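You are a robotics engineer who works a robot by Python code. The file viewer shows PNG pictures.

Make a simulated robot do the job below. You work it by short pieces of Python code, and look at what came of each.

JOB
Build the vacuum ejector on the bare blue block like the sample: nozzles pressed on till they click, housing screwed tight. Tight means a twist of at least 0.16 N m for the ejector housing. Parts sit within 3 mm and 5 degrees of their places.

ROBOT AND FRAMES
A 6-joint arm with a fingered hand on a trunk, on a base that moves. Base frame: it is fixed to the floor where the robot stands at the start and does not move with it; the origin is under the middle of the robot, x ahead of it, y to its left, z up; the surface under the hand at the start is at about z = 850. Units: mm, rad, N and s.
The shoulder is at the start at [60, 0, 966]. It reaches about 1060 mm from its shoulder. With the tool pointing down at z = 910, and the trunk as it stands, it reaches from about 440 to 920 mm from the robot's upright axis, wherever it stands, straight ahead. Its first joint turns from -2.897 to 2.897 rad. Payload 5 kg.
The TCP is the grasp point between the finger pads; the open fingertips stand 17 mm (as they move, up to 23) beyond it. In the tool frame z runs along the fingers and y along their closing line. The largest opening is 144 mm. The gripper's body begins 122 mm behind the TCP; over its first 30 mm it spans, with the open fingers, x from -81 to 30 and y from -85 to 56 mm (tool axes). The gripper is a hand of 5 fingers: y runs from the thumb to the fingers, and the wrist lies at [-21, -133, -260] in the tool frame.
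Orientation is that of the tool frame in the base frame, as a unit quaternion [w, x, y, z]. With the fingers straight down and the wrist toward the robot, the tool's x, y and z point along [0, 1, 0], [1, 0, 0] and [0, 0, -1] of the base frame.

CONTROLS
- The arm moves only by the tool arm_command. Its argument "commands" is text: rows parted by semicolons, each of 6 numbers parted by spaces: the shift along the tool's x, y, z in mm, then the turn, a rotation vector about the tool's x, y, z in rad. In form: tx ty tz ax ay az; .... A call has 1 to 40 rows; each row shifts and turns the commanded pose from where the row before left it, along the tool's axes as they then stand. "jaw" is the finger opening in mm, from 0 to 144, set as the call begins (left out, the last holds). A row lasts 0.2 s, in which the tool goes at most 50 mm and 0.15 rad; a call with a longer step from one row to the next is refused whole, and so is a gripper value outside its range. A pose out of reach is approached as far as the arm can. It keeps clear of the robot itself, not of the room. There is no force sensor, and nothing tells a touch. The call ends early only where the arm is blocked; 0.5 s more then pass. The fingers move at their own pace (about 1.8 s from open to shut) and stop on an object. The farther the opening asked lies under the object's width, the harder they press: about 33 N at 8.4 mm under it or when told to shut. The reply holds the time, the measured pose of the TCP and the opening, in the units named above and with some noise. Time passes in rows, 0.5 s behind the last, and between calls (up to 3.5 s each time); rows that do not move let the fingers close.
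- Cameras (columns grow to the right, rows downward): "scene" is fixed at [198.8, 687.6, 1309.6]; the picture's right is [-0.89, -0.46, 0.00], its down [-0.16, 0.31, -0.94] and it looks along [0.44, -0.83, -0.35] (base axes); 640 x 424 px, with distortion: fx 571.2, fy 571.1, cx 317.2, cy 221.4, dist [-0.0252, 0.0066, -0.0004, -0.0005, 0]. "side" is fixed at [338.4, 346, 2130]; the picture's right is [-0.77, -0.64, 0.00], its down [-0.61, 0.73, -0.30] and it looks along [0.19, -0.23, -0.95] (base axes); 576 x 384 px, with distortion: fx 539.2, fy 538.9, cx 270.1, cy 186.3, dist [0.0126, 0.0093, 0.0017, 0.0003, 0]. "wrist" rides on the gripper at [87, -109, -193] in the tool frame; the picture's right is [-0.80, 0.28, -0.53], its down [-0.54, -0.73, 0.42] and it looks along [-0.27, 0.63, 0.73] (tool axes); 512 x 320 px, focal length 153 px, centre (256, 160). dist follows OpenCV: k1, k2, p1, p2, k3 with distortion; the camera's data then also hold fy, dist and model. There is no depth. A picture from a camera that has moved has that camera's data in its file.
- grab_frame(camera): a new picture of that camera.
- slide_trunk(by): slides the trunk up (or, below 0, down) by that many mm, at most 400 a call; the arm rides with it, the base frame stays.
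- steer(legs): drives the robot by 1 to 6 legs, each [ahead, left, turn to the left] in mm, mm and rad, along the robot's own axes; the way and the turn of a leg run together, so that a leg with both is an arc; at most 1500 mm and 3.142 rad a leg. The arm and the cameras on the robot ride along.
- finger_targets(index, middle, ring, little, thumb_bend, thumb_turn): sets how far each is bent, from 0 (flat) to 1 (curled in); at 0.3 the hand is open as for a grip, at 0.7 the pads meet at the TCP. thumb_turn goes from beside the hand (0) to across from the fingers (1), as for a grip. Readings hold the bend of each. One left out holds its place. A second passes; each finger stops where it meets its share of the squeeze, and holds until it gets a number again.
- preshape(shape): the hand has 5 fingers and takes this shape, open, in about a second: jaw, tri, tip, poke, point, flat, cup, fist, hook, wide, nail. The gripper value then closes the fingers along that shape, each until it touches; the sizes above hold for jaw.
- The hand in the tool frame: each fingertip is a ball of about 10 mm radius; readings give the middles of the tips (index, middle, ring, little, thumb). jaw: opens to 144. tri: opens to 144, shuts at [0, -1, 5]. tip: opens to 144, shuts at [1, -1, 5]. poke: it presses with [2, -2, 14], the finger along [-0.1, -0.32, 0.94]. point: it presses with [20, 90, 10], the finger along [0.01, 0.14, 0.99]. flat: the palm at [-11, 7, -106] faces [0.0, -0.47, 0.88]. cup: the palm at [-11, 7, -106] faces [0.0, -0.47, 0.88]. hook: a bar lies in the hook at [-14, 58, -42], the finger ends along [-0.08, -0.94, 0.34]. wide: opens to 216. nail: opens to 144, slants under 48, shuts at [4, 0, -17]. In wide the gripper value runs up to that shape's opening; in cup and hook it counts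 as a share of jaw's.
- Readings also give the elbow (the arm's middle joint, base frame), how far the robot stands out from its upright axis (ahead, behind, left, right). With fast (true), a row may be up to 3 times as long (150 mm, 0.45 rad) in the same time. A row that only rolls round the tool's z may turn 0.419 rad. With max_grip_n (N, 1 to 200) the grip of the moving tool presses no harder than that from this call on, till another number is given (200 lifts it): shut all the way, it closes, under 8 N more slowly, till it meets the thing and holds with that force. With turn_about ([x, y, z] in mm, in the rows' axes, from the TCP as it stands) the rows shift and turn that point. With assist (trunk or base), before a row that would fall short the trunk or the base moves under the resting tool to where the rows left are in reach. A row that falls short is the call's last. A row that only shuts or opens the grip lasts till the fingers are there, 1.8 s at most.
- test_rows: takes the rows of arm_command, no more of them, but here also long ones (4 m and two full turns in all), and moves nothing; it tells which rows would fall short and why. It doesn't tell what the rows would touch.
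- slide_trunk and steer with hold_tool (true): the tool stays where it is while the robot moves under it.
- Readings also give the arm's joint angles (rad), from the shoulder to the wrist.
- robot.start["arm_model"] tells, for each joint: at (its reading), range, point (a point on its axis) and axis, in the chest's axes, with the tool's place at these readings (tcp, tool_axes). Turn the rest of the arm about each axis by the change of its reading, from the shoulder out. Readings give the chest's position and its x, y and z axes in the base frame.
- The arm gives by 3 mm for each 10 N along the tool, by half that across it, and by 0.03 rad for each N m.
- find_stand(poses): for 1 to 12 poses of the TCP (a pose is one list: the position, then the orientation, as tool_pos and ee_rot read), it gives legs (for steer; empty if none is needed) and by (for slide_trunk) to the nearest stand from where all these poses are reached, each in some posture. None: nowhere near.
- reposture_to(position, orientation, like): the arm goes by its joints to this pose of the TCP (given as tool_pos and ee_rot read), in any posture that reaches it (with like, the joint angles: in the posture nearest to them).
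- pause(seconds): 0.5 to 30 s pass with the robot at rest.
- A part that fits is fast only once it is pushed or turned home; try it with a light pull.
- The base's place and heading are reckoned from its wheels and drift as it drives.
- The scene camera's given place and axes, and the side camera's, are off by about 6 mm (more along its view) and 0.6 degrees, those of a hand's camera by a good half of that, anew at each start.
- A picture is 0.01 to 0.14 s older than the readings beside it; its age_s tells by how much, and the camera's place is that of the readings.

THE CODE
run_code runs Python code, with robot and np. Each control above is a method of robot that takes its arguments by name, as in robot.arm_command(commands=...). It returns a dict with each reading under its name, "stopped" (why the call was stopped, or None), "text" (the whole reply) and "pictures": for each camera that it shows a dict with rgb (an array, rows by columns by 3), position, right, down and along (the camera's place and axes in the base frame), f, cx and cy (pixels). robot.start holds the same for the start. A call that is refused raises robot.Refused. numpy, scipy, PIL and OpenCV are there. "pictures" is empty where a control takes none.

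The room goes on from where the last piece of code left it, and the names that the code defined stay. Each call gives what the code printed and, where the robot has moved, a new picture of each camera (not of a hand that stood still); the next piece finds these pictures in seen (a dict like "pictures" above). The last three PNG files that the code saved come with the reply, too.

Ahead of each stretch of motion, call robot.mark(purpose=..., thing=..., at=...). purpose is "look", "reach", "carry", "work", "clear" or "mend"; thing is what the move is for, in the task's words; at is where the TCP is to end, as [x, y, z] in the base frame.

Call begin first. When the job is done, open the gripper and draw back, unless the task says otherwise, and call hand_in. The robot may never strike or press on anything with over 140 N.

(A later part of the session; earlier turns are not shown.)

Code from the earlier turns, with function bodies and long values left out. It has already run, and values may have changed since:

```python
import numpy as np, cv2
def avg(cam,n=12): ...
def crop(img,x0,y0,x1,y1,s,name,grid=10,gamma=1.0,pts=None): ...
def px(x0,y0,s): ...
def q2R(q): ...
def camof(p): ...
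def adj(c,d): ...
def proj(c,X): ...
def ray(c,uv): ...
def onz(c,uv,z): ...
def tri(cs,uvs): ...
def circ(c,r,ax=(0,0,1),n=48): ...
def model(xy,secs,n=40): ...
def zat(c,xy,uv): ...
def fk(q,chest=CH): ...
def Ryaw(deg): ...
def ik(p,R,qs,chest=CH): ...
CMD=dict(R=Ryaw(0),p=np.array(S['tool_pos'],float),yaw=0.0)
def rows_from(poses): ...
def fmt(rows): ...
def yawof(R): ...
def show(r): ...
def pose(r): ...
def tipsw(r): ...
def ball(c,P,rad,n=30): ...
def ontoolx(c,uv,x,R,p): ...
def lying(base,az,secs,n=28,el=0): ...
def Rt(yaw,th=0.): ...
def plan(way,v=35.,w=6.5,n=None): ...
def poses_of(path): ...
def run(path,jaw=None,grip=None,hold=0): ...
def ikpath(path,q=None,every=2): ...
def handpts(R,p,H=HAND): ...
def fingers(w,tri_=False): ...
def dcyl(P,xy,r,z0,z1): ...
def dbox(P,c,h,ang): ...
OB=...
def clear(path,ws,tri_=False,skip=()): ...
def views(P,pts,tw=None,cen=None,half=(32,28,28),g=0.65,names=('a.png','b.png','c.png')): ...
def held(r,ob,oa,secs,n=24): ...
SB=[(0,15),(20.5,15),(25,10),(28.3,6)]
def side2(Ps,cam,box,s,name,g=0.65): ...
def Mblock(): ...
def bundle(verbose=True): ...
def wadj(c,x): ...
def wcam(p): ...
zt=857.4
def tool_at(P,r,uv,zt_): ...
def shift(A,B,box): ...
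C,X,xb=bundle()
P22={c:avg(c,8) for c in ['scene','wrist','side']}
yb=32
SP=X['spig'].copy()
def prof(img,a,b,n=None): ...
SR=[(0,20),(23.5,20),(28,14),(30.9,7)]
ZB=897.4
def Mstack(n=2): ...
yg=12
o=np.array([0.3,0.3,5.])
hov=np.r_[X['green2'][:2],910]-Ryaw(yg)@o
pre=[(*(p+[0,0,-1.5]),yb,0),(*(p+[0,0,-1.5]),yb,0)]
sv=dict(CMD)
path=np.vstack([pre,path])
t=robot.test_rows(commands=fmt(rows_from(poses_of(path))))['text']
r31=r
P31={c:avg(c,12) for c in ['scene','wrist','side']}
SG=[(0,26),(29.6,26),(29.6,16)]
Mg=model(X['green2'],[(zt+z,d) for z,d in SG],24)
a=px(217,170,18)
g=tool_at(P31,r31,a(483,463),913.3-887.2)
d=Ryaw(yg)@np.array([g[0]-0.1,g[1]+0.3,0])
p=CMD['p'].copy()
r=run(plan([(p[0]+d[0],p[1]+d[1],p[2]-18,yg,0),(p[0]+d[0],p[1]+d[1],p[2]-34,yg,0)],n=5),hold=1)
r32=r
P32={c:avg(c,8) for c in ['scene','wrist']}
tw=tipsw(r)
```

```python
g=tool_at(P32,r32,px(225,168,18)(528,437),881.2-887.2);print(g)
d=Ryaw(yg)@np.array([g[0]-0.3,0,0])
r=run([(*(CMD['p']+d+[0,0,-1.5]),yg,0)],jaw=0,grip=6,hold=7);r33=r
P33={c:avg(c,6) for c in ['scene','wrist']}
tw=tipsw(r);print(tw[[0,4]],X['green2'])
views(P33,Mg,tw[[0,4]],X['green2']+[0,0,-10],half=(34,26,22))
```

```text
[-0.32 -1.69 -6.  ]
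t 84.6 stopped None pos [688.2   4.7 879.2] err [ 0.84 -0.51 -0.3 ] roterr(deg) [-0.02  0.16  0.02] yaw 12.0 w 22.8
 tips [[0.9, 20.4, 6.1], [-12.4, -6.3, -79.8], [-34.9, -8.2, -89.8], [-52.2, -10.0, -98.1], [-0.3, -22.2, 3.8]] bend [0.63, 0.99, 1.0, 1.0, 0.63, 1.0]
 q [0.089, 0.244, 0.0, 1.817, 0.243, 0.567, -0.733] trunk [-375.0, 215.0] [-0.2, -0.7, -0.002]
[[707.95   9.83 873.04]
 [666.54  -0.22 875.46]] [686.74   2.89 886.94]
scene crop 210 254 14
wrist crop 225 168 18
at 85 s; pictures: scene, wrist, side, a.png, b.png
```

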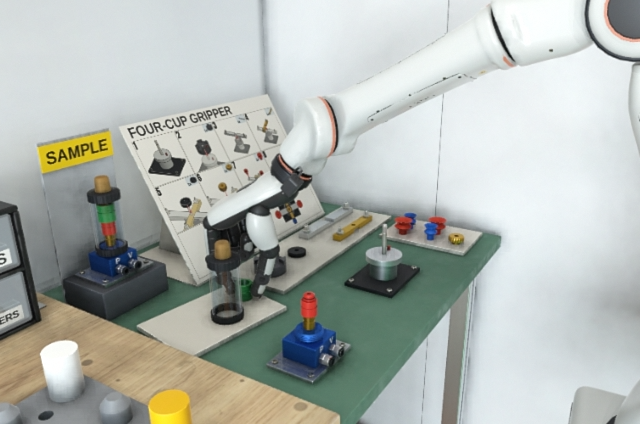

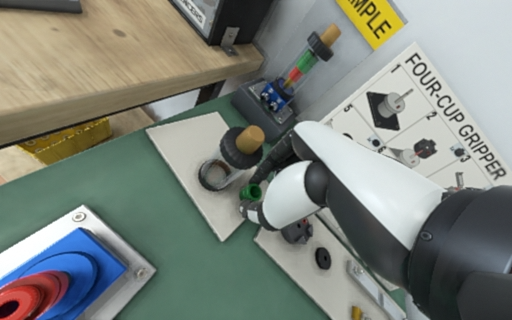

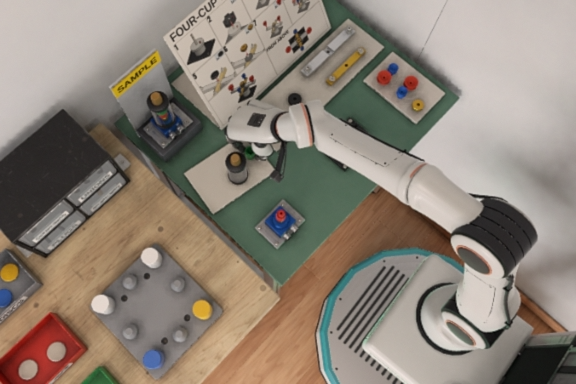

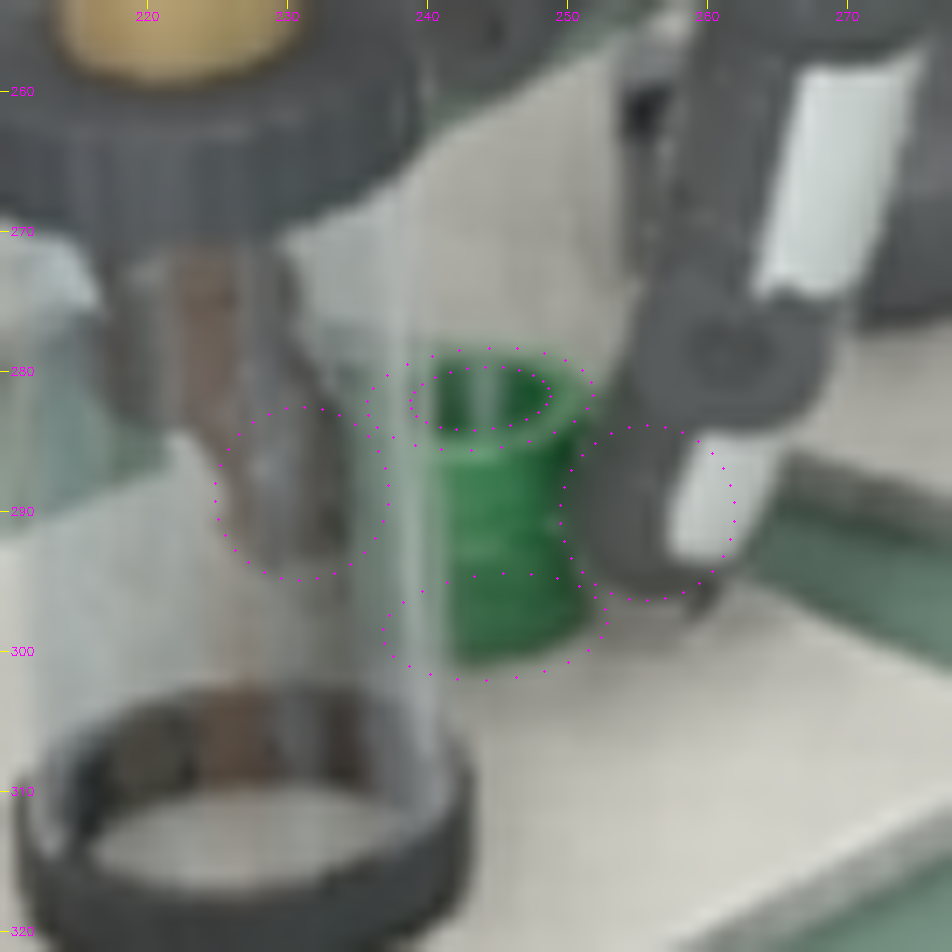

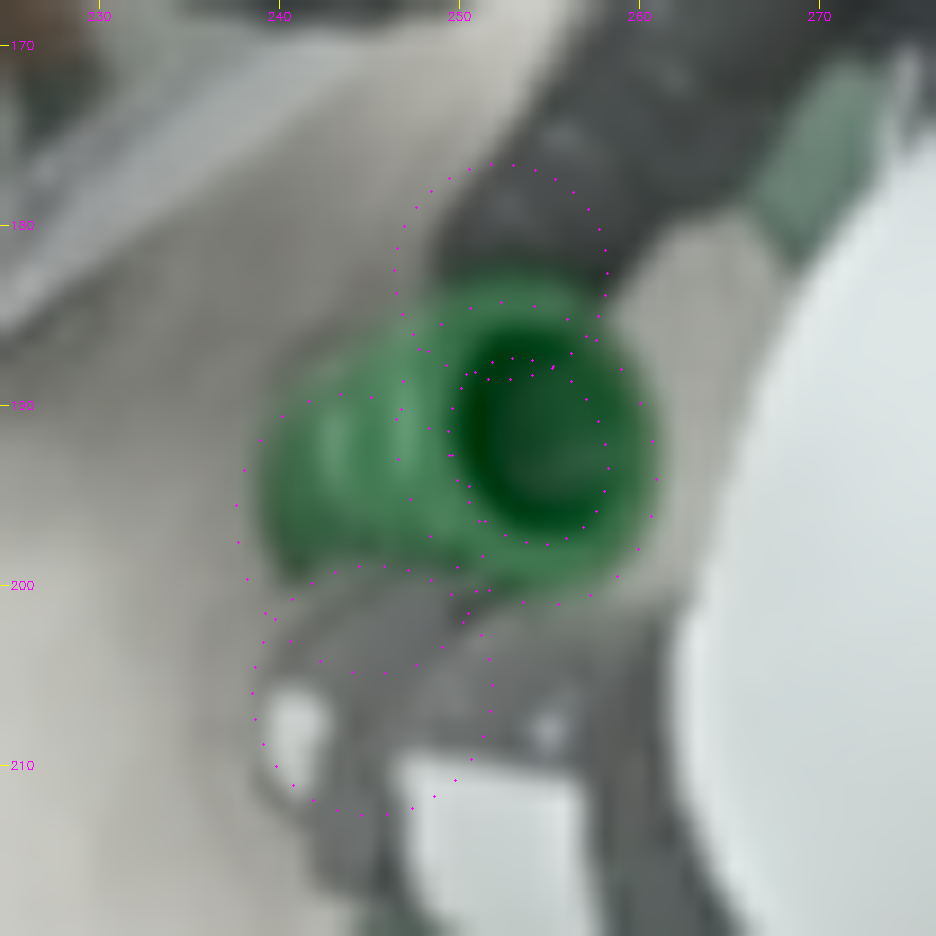

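```python
g=tool_at(P33,r33,px(225,168,18)(537,430),879.3-887.2);print(g)
ob=np.array([g[0],g[1],879.3-857.8]);oa=np.array([0,0,-1.])
sd=P31['side']['rgb'];Ysd=cv2.GaussianBlur(sd.mean(2).astype(np.float32),(0,0),0.6)
up=cv2.resize(Ysd[209:218,276:285],None,fx=20,fy=20,interpolation=cv2.INTER_CUBIC);yy,xx=np.unravel_index(up[40:140,40:140].argmin(),(100,100));uvs=px(276,209,20)(xx+40,yy+40)
RT=tri([C['scene'],C['side']],[px(283,285,17)(437,149),uvs]);print(uvs,RT,RT-SP)
del OB['green']
tg=np.r_[(RT[:2]+SP[:2])/2,949+6]-Ryaw(yb)@ob;print(tg)
robot.mark(purpose='carry',thing='green nozzle',at=tg.tolist())
p=CMD['p']
path=plan([(p[0]-1,p[1]-2,910,yg,0),(645,-6,962,14,0),(570,25,995,23,0),(528,82,994,31,0),(*(tg+[-0.5,1.2,0]),yb,0)],v=28,w=6.5);print(len(path))
clear(path,23)
print(min(OB['housing'](pp+R@ob)-13 for R,pp in poses_of(path)),[round(OB['stack'](pp+R@ob),1) for R,pp in poses_of(path)][-5:])
t=robot.test_rows(commands=fmt(rows_from(poses_of(path))))['text'];print(t)
if t.startswith('every'):
    r=run(path,hold=1);r34=r
    P34={c:avg(c,10) for c in ['scene','wrist','side']}
    SG=[(0,25),(29.4,25),(29.4,17)]
    views(P34,np.concatenate([held(r,ob,oa,SG),model(RT,[(RT[2],5)])]),None,RT+[0,0,14],half=(28,26,20))
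    R,p=pose(r);print(p+R@ob,RT)
```

```text
[-1.54  0.13 -7.9 ]
[280.73 212.88] [518.85  92.19 948.75] [ 0.07 -1.23 43.9 ]
[517.9   94.04 976.5 ]
13
{'housing': (25.0, 3, (4, 37, -12)), 'table': (20.3, 0, (4, 22, 5)), 'tray': (13.8, 0, (4, 22, 5)), 'stack': (15.6, 12, (4, 22, 5))}
25.08656854680276 [np.float64(64.3), np.float64(40.0), np.float64(24.6), np.float64(12.0), np.float64(6.0)]
every row is in reach
fingertips at the last pose, as now bent (base frame): [[535.0, 106.0, 971.0], [519.0, 81.0, 1056.0], [529.0, 60.0, 1067.0], [537.0, 45.0, 1075.0], [498.0, 82.0, 973.0]]
t 87.7 stopped None pos [517.8  95.6 975.2] err [ 0.4   0.36 -1.3 ] roterr(deg) [-0.04  0.16  0.  ] yaw 32.0 w 22.8
 tips [[0.9, 20.4, 6.1], [-11.9, -2.8, -83.0], [-35.4, -7.2, -93.0], [-52.9, -7.4, -100.7], [-0.3, -22.2, 3.8]] bend [0.63, 1.0, 1.0, 1.0, 0.63, 1.0]
 q [-0.017, -0.241, 0.0, 2.107, 0.232, 0.888, -1.03] trunk [-375.0, 215.0] [-0.2, -0.7, -0.002]
scene crop 280 256 17
wrist crop 223 170 18
side crop 261 191 24
[518.66  94.35 953.7 ] [518.85  92.19 948.75]
at 88 s; pictures: scene, wrist, side, a.png, b.png, c.png
```

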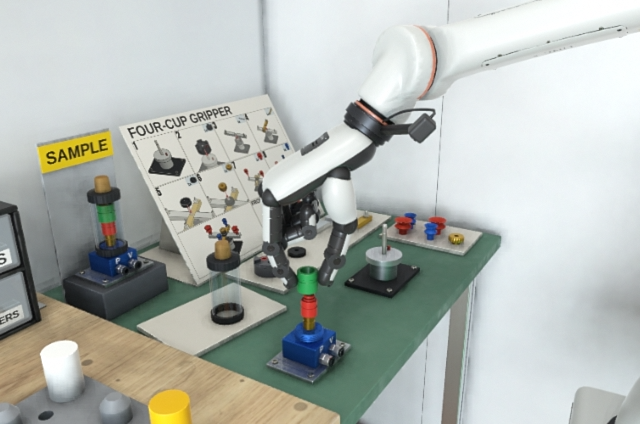

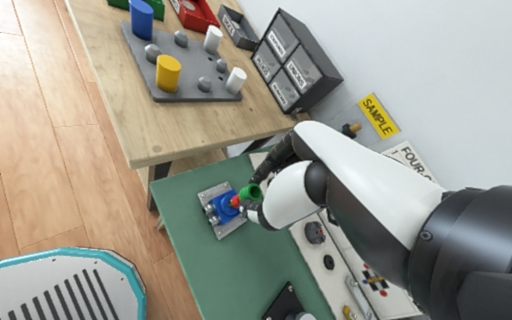

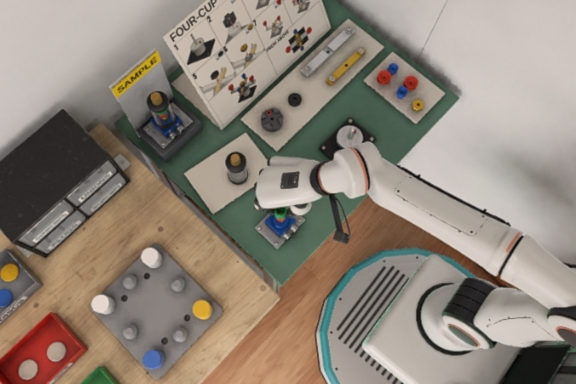

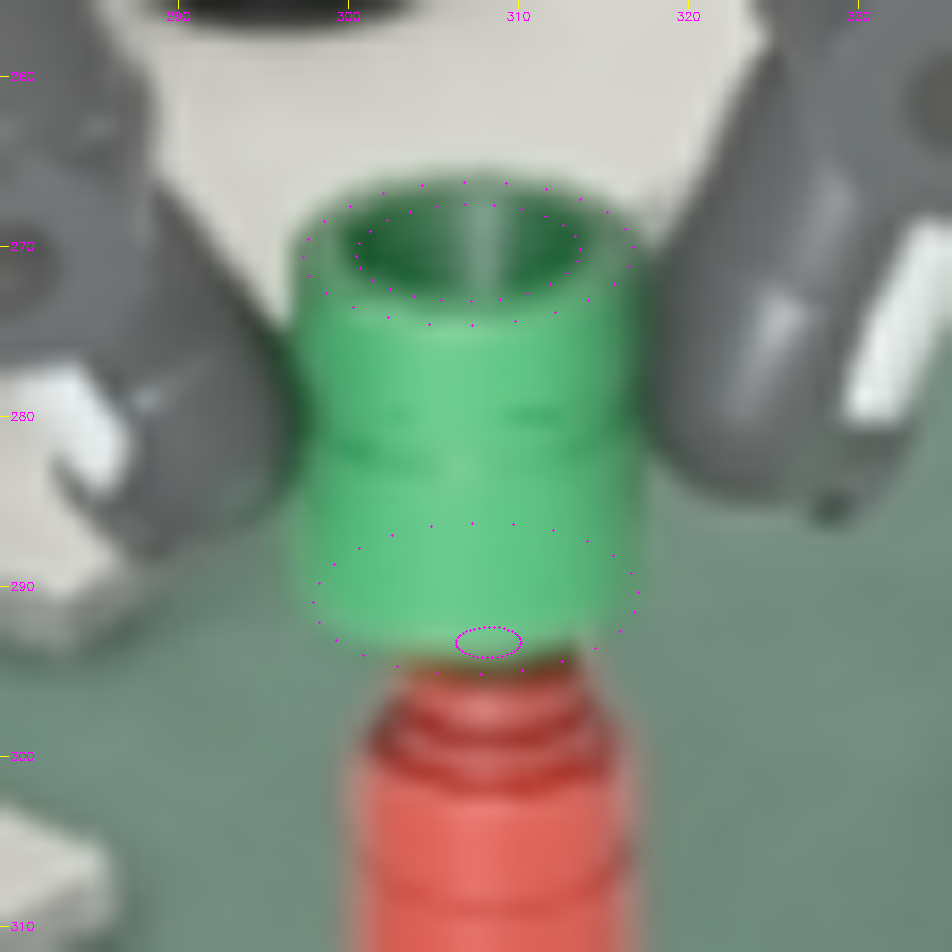

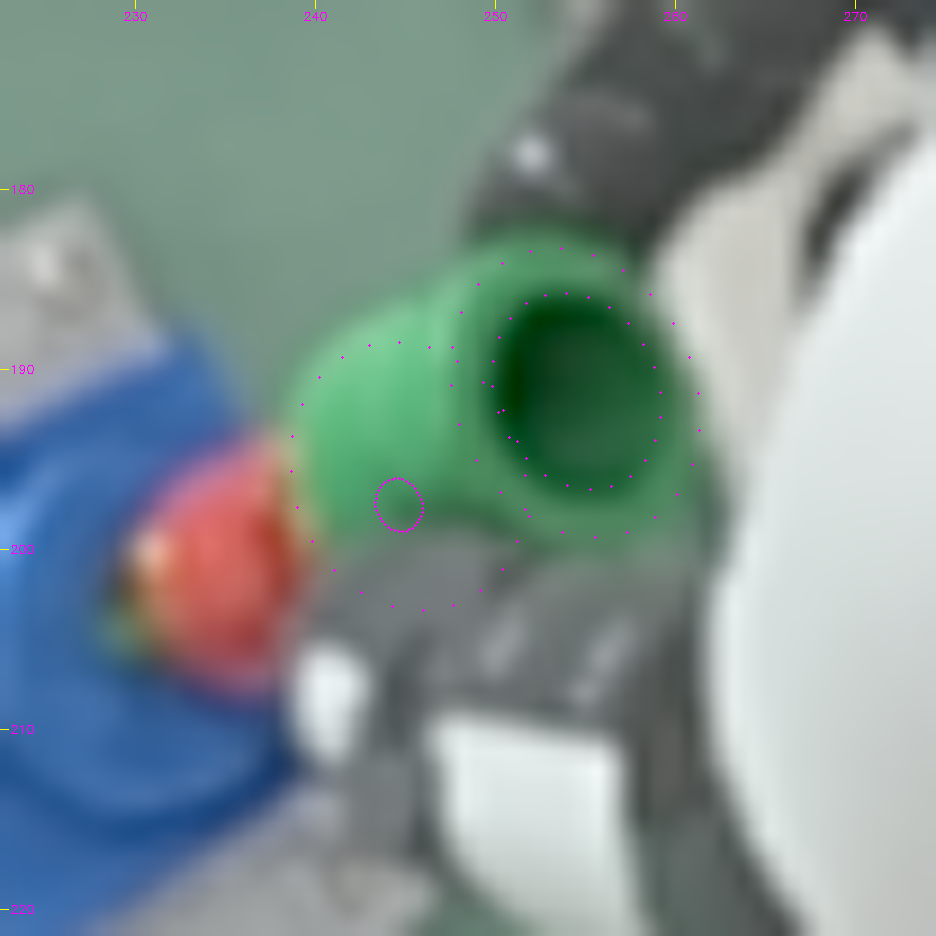

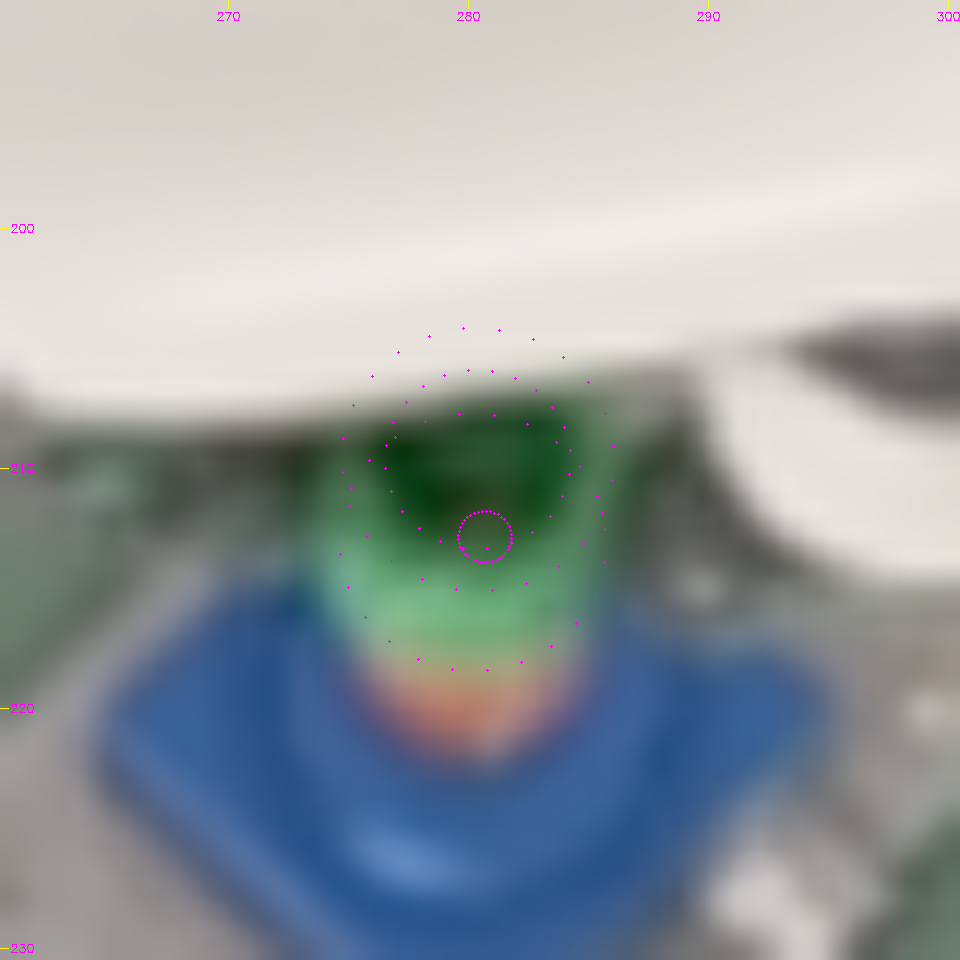

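```python
cs=[C['scene'],wcam(P34['wrist'])];uv=[px(280,256,17)(467,250),px(223,170,18)(579,397)]
T=tri(cs,uv);print(T,[proj(c,T)-u for c,u in zip(cs,uv)])
d=np.r_[np.array([518.85,92.4])-(0.5*T[:2]+0.5*np.array([518.9,94.5])),0];print(d)
robot.mark(purpose='work',thing='green nozzle onto the red nozzle',at=[518,93,960])
p=CMD['p'].copy()
r=run([(*(p+d*k+[0,0,dz]),yb,0) for k,dz in ((0.6,-1),(1,-3),(1,-5),(1,-7),(1,-8.5))],hold=1);r35=r
P35={c:avg(c,8) for c in ['scene','wrist','side']}
def Mstack():
    return np.concatenate([model(SP,[(ZB+z,d) for z,d in SB[:1]],24),model(SP,[(ZB+20.5+z,d) for z,d in SR[:1]],24),model(SP,[(ZB+43+z,d) for z,d in SG],24)])
views(P35,Mstack(),None,RT+[0,0,0],half=(34,26,20))
```

```text
[518.94  93.77 982.81] [array([0.15, 0.12]), array([ 0.12, -0.1 ])]
[-0.07 -1.74  0.  ]
t 89.2 stopped None pos [517.6  93.3 969.1] err [ 0.27 -0.21  1.1 ] roterr(deg) [-0.04  0.16  0.  ] yaw 32.0 w 22.8
 tips [[0.9, 20.4, 6.1], [-11.9, -2.8, -83.0], [-35.4, -7.2, -93.0], [-52.9, -7.4, -100.7], [-0.3, -22.2, 3.8]] bend [0.63, 1.0, 1.0, 1.0, 0.63, 1.0]
 q [-0.01, -0.237, 0.0, 2.122, 0.25, 0.873, -1.047] trunk [-375.0, 215.0] [-0.2, -0.7, -0.002]
scene crop 274 259 14
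wrist crop 220 169 18
side crop 261 193 24
at 89 s; pictures: scene, wrist, side, a.png, b.png, c.png
```

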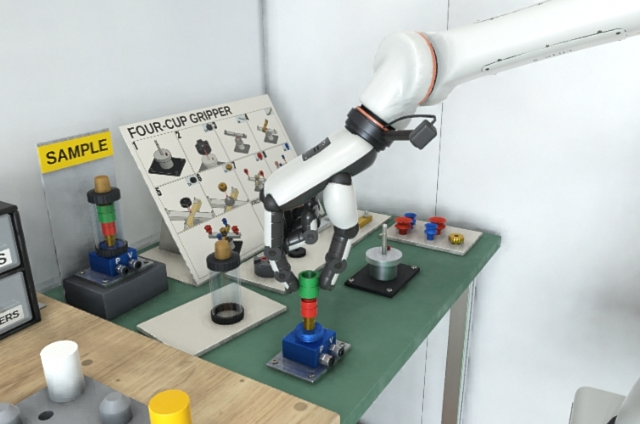

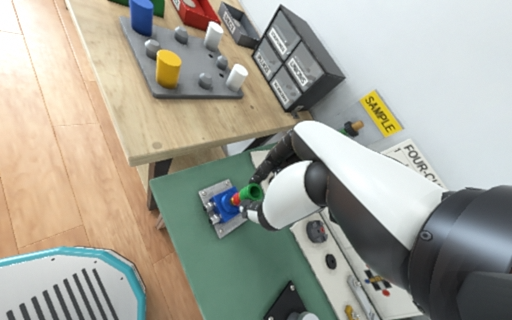

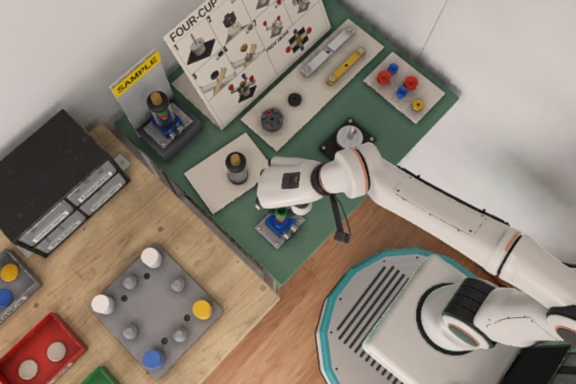

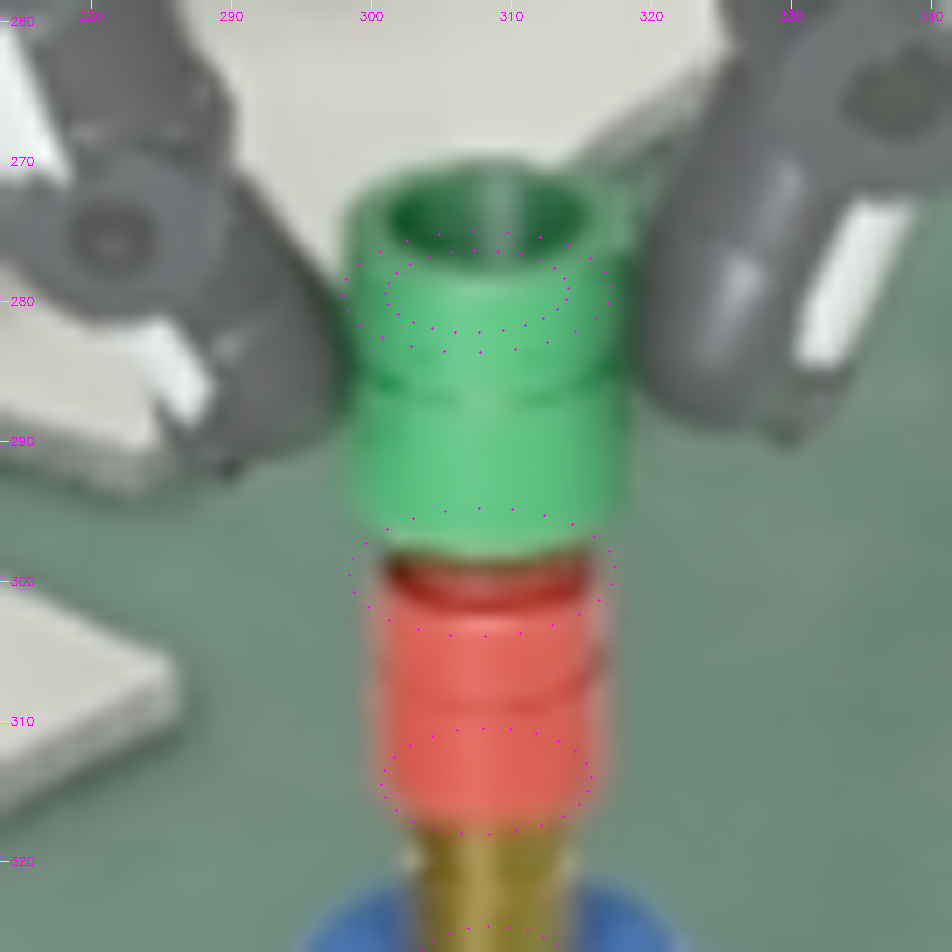

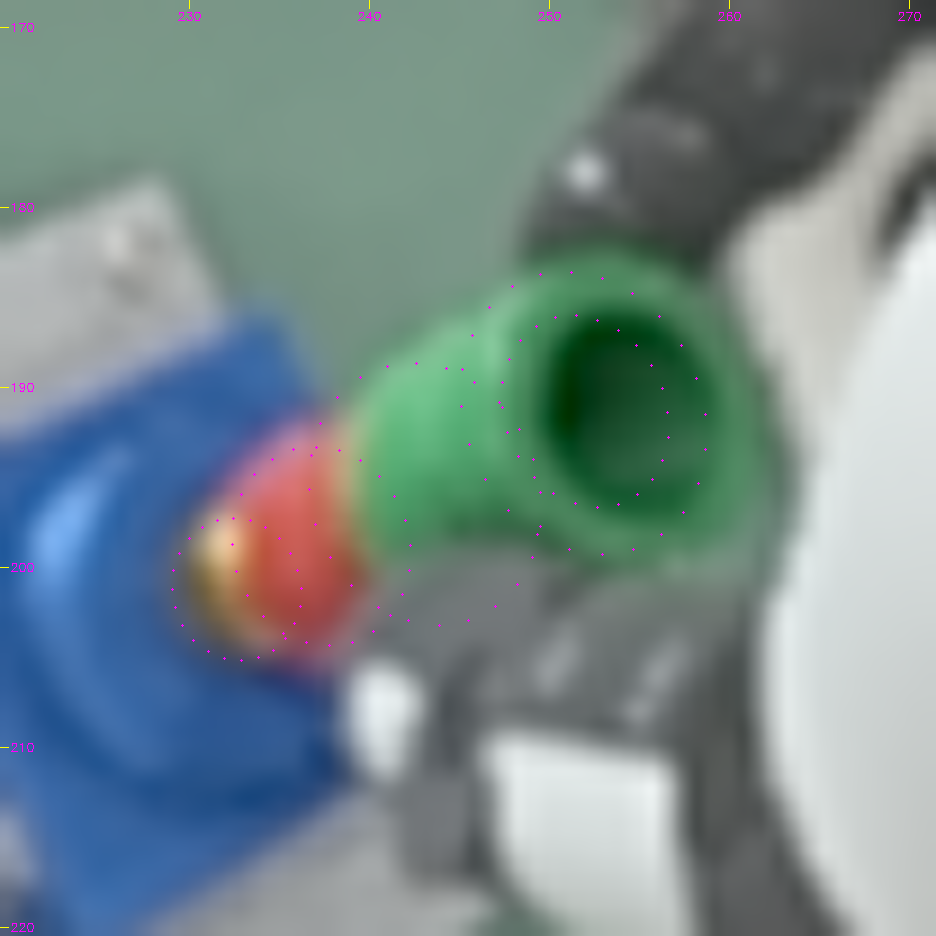

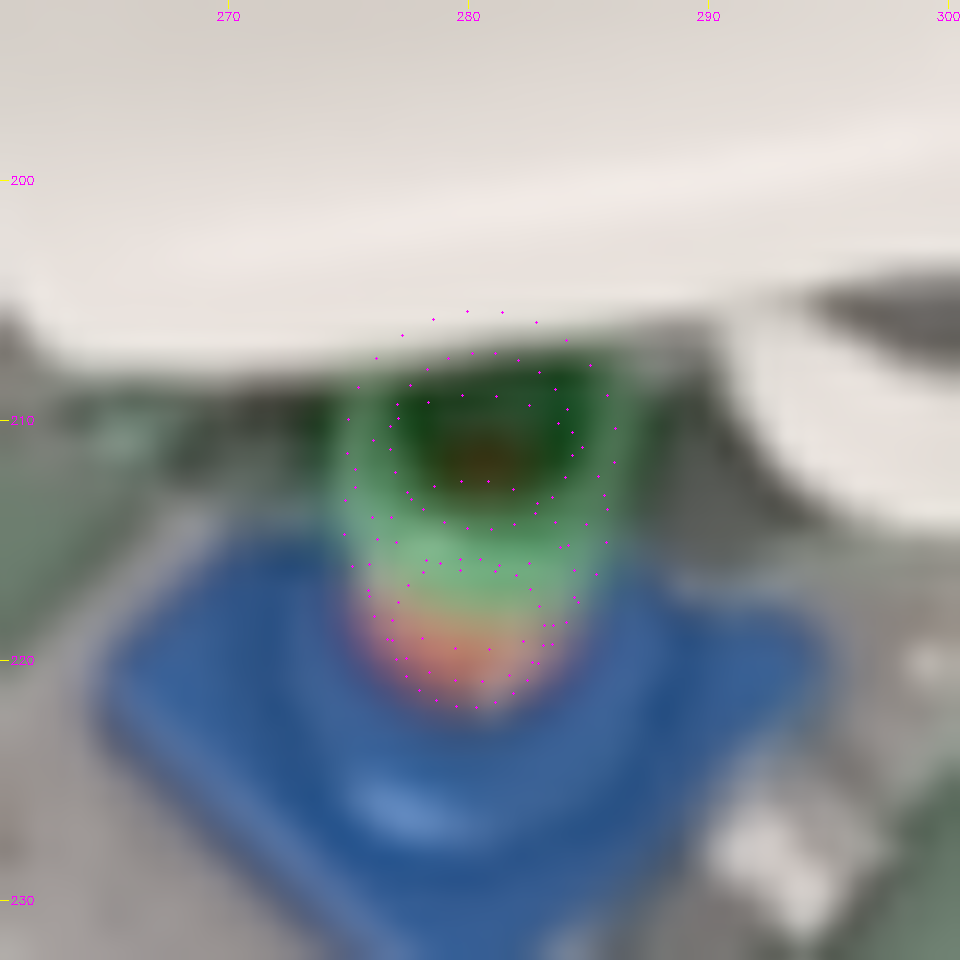

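```python
p=CMD['p'].copy()+[0.5,0.4,0]
r=run([(*(p+[0,0,dz]),yb,0) for dz in (-1.5,-3,-4.5,-6,-7.5,-9)],grip=20,hold=1);r36=r
P36={c:avg(c,8) for c in ['scene','wrist','side']}
views(P36,Mstack(),None,RT+[0,0,0],half=(34,26,20))
```

```text
t 90.6 stopped None pos [517.9  92.7 963.8] err [ 0.07 -1.21  4.8 ] roterr(deg) [0.06 0.1  0.1 ] yaw 32.1 w 23.0
 tips [[0.9, 20.4, 6.1], [-12.2, -4.0, -83.0], [-36.6, -5.4, -93.0], [-52.9, -7.4, -100.7], [2.3, -22.0, 4.2]] bend [0.64, 1.0, 1.0, 1.0, 0.63, 1.0]
 q [-0.009, -0.236, 0.0, 2.133, 0.267, 0.855, -1.054] trunk [-375.0, 215.0] [-0.2, -0.7, -0.002]
scene crop 274 259 14
wrist crop 222 168 18
side crop 261 193 24
at 91 s; pictures: scene, wrist, side, a.png, b.png, c.png
```

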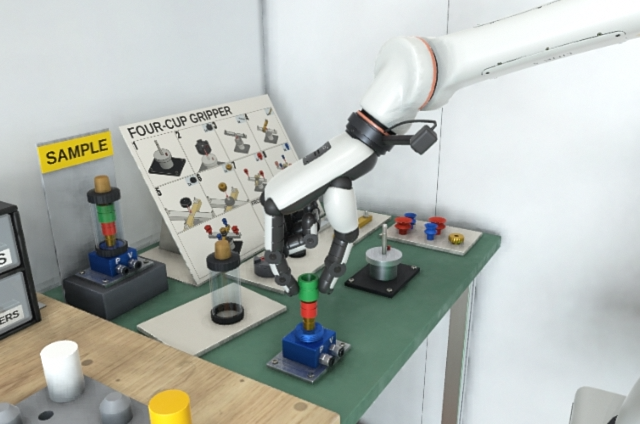

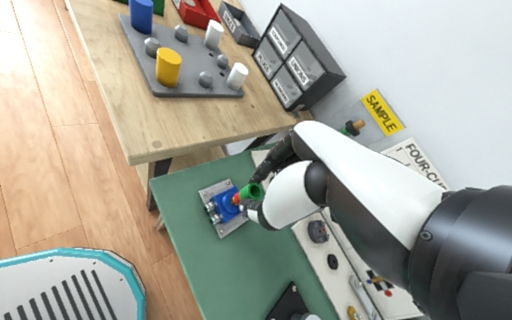

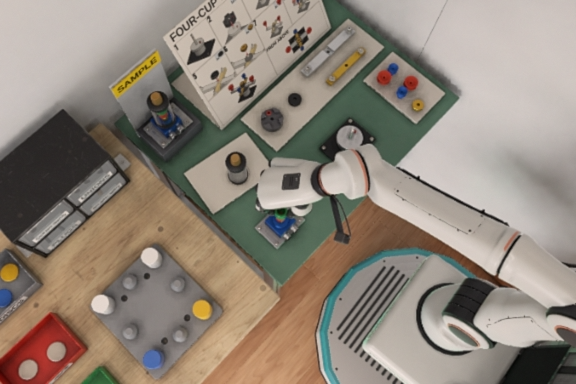

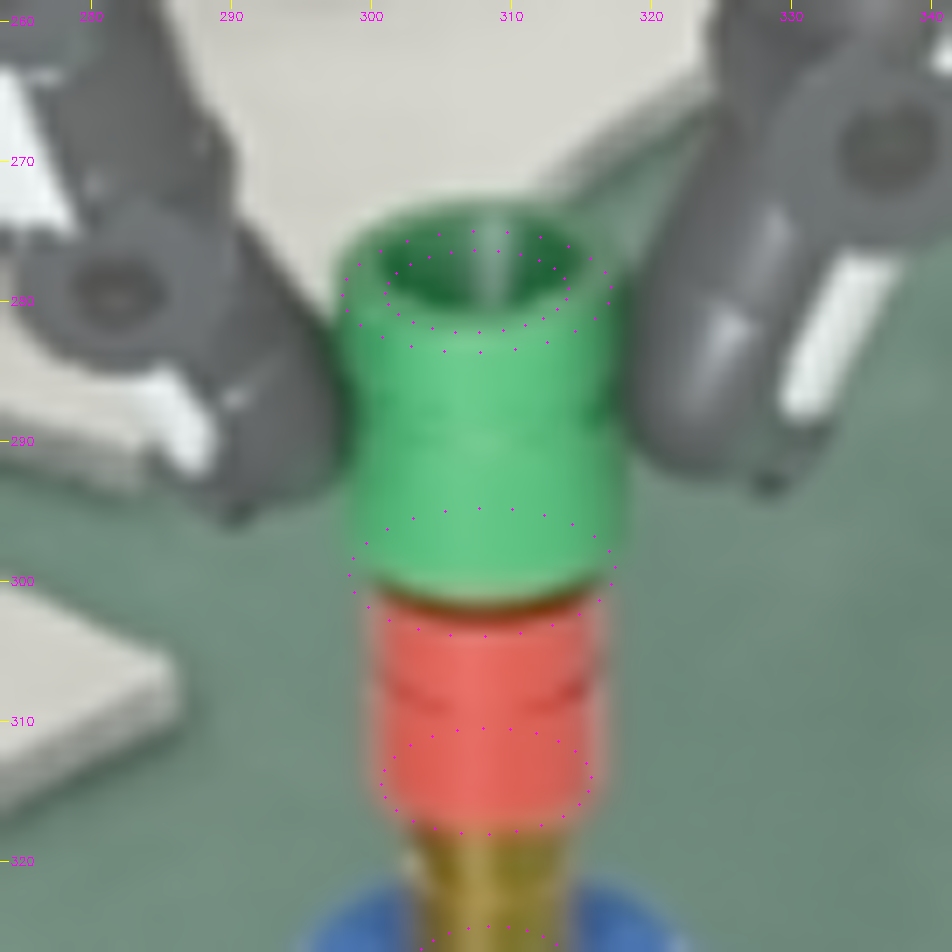

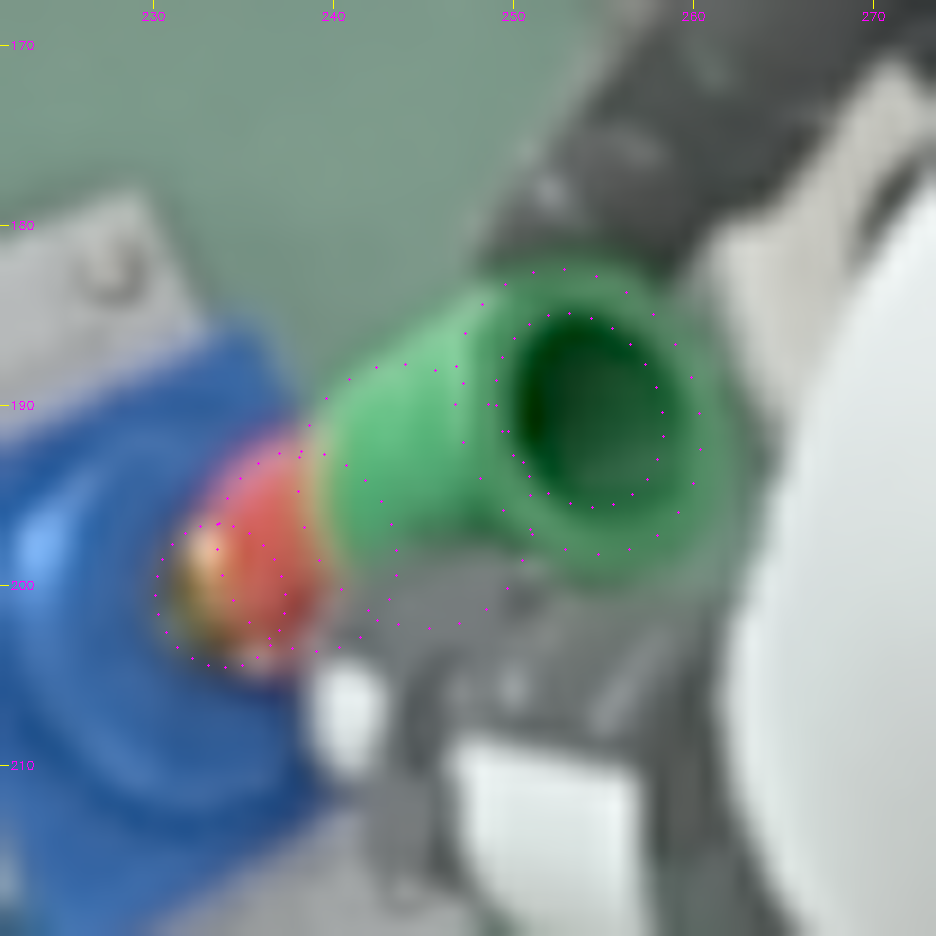

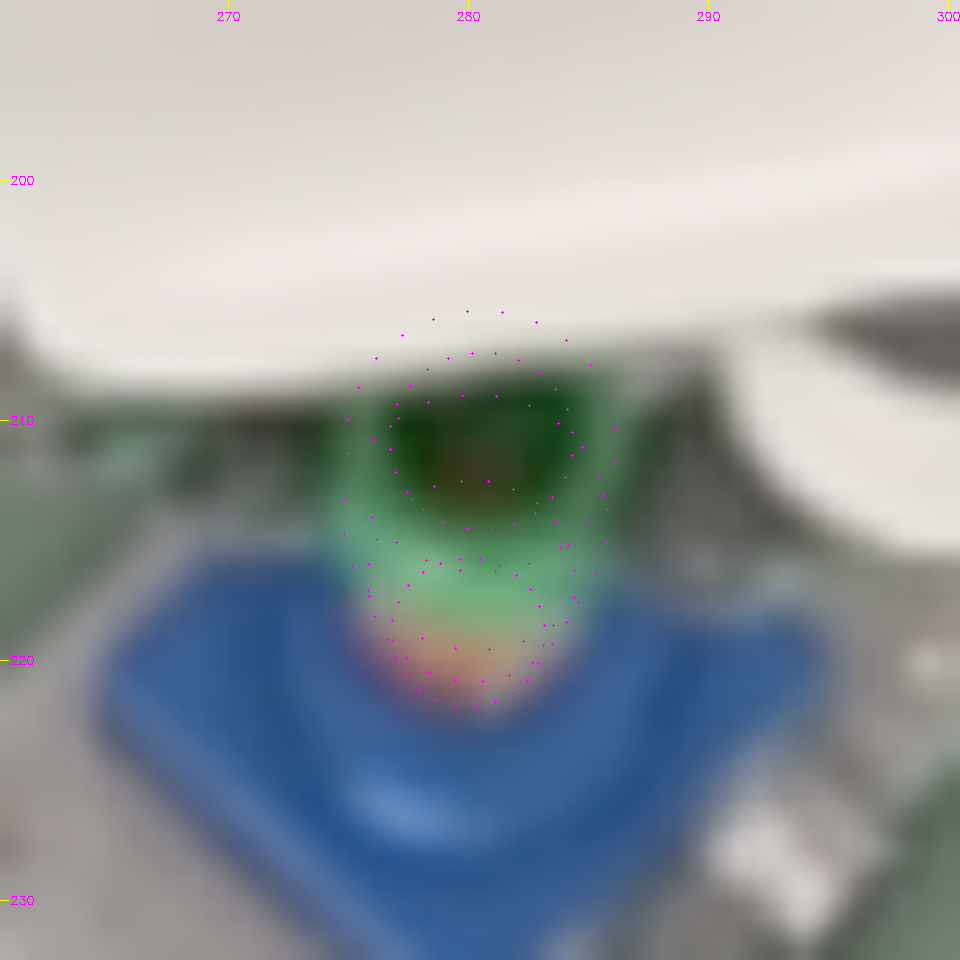

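```python
p=CMD['p'].copy()
r=run([(*(p+[0,0,dz]),yb,0) for dz in (-1.5,-3,-4.5,-6,-7)],grip=22,hold=1);r37=r
P37={c:avg(c,8) for c in ['scene','wrist','side']}
views({k:P37[k] for k in ('scene','side')},Mstack(),None,RT+[0,0,0],half=(34,26,20))
```

```text
t 91.9 stopped None pos [518.6  94.9 957.7] err [0.77 0.99 5.7 ] roterr(deg) [ 0.2  -0.11 -0.15] yaw 31.8 w 23.0
 tips [[1.2, 20.0, 6.5], [-12.2, -4.0, -83.0], [-36.6, -5.4, -93.0], [-52.9, -7.4, -100.7], [1.3, -20.5, 4.1]] bend [0.64, 1.0, 1.0, 1.0, 0.63, 1.0]
 q [-0.012, -0.23, 0.0, 2.143, 0.279, 0.838, -1.056] trunk [-375.0, 215.0] [-0.2, -0.7, -0.002]
scene crop 274 259 14
side crop 261 193 24
at 92 s; pictures: scene, wrist, side, a.png, c.png
```

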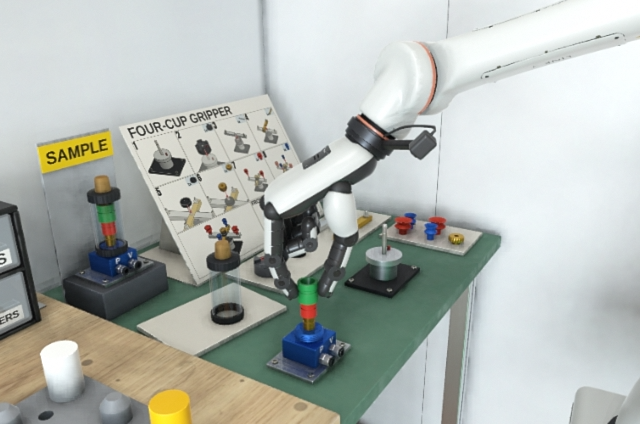

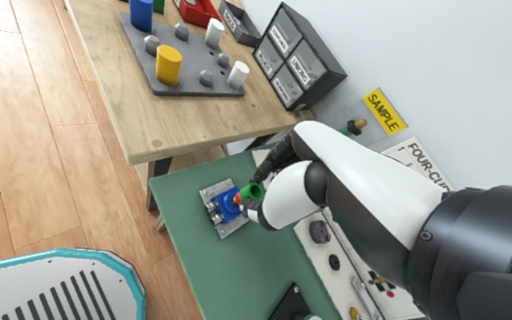

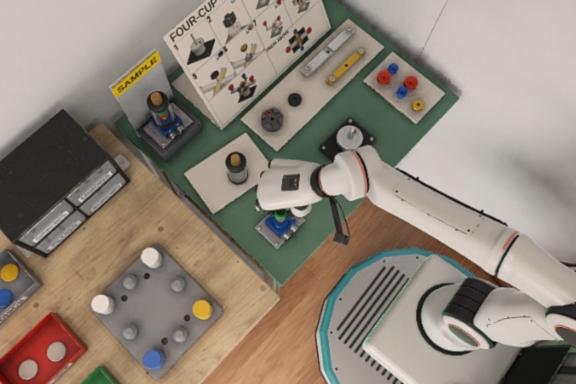

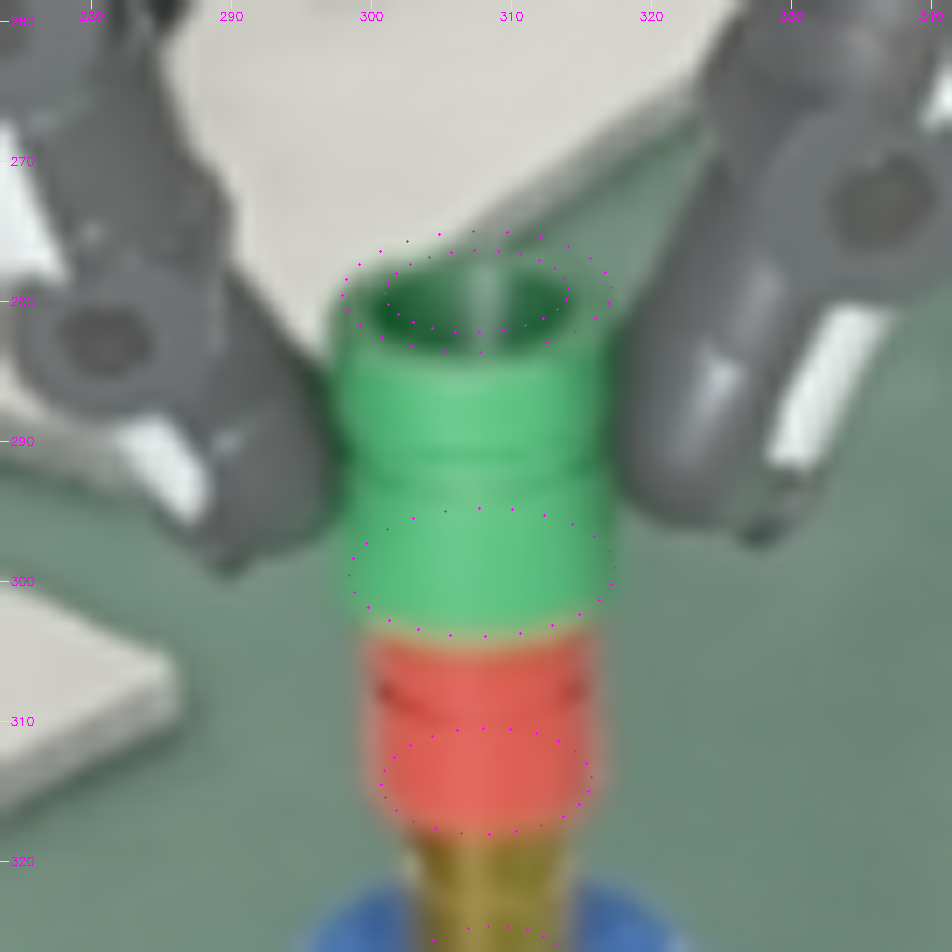

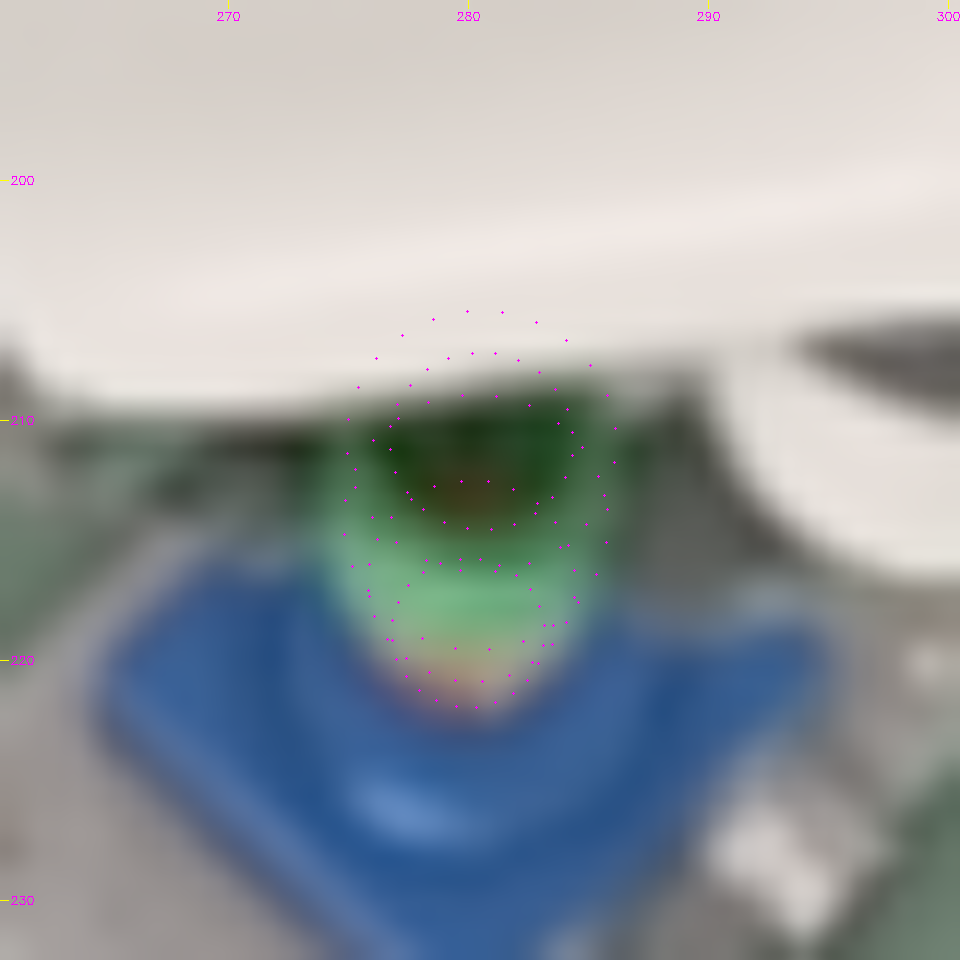

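```python
p=CMD['p'].copy()
r=run([(*(p+[0,0,dz]),yb,0) for dz in (-1.2,-2.4)]);r38=r
P38={c:avg(c,4) for c in ['scene']}
r=run([(*(p+[0.2,0.3,dz]),yb,0) for dz in (2,5.5,8,10,11)],grip=5,hold=1);r39=r
P39={c:avg(c,8) for c in ['scene','side']}
side2([P37,P38,P39],'scene',(288,270,328,336),10,'b.png')
views({k:P39[k] for k in ['scene','side']},Mstack(),None,RT+[0,0,0],half=(34,26,20))
```

```text
t 92.5 stopped None pos [518.9  94.7 957.4] err [1.07 0.79 7.8 ] roterr(deg) [ 0.2  -0.11 -0.15] yaw 31.8 w 23.2
 tips [[1.2, 20.1, 4.6], [-12.2, -4.0, -83.0], [-36.6, -5.4, -93.0], [-52.9, -7.4, -100.7], [1.3, -22.0, 3.5]] bend [0.64, 1.0, 1.0, 1.0, 0.63, 1.0]
 q [-0.01, -0.229, 0.0, 2.143, 0.281, 0.836, -1.059] trunk [-375.0, 215.0] [-0.2, -0.7, -0.002]
t 94.0 stopped None pos [518.7  93.  960.9] err [ 0.67 -1.21 -2.1 ] roterr(deg) [-0.14  0.21  0.  ] yaw 32.0 w 20.4
 tips [[1.2, 20.9, 6.2], [-12.2, -4.0, -83.0], [-35.0, -5.3, -92.5], [-53.5, -8.7, -100.0], [1.3, -22.5, 5.3]] bend [0.63, 1.0, 1.0, 1.0, 0.64, 1.0]
 q [-0.01, -0.234, 0.0, 2.136, 0.264, 0.853, -1.052] trunk [-375.0, 215.0] [-0.2, -0.7, -0.002]
scene crop 274 259 14
side crop 261 193 24
at 94 s; pictures: scene, wrist, side, b.png, a.png, c.png
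```

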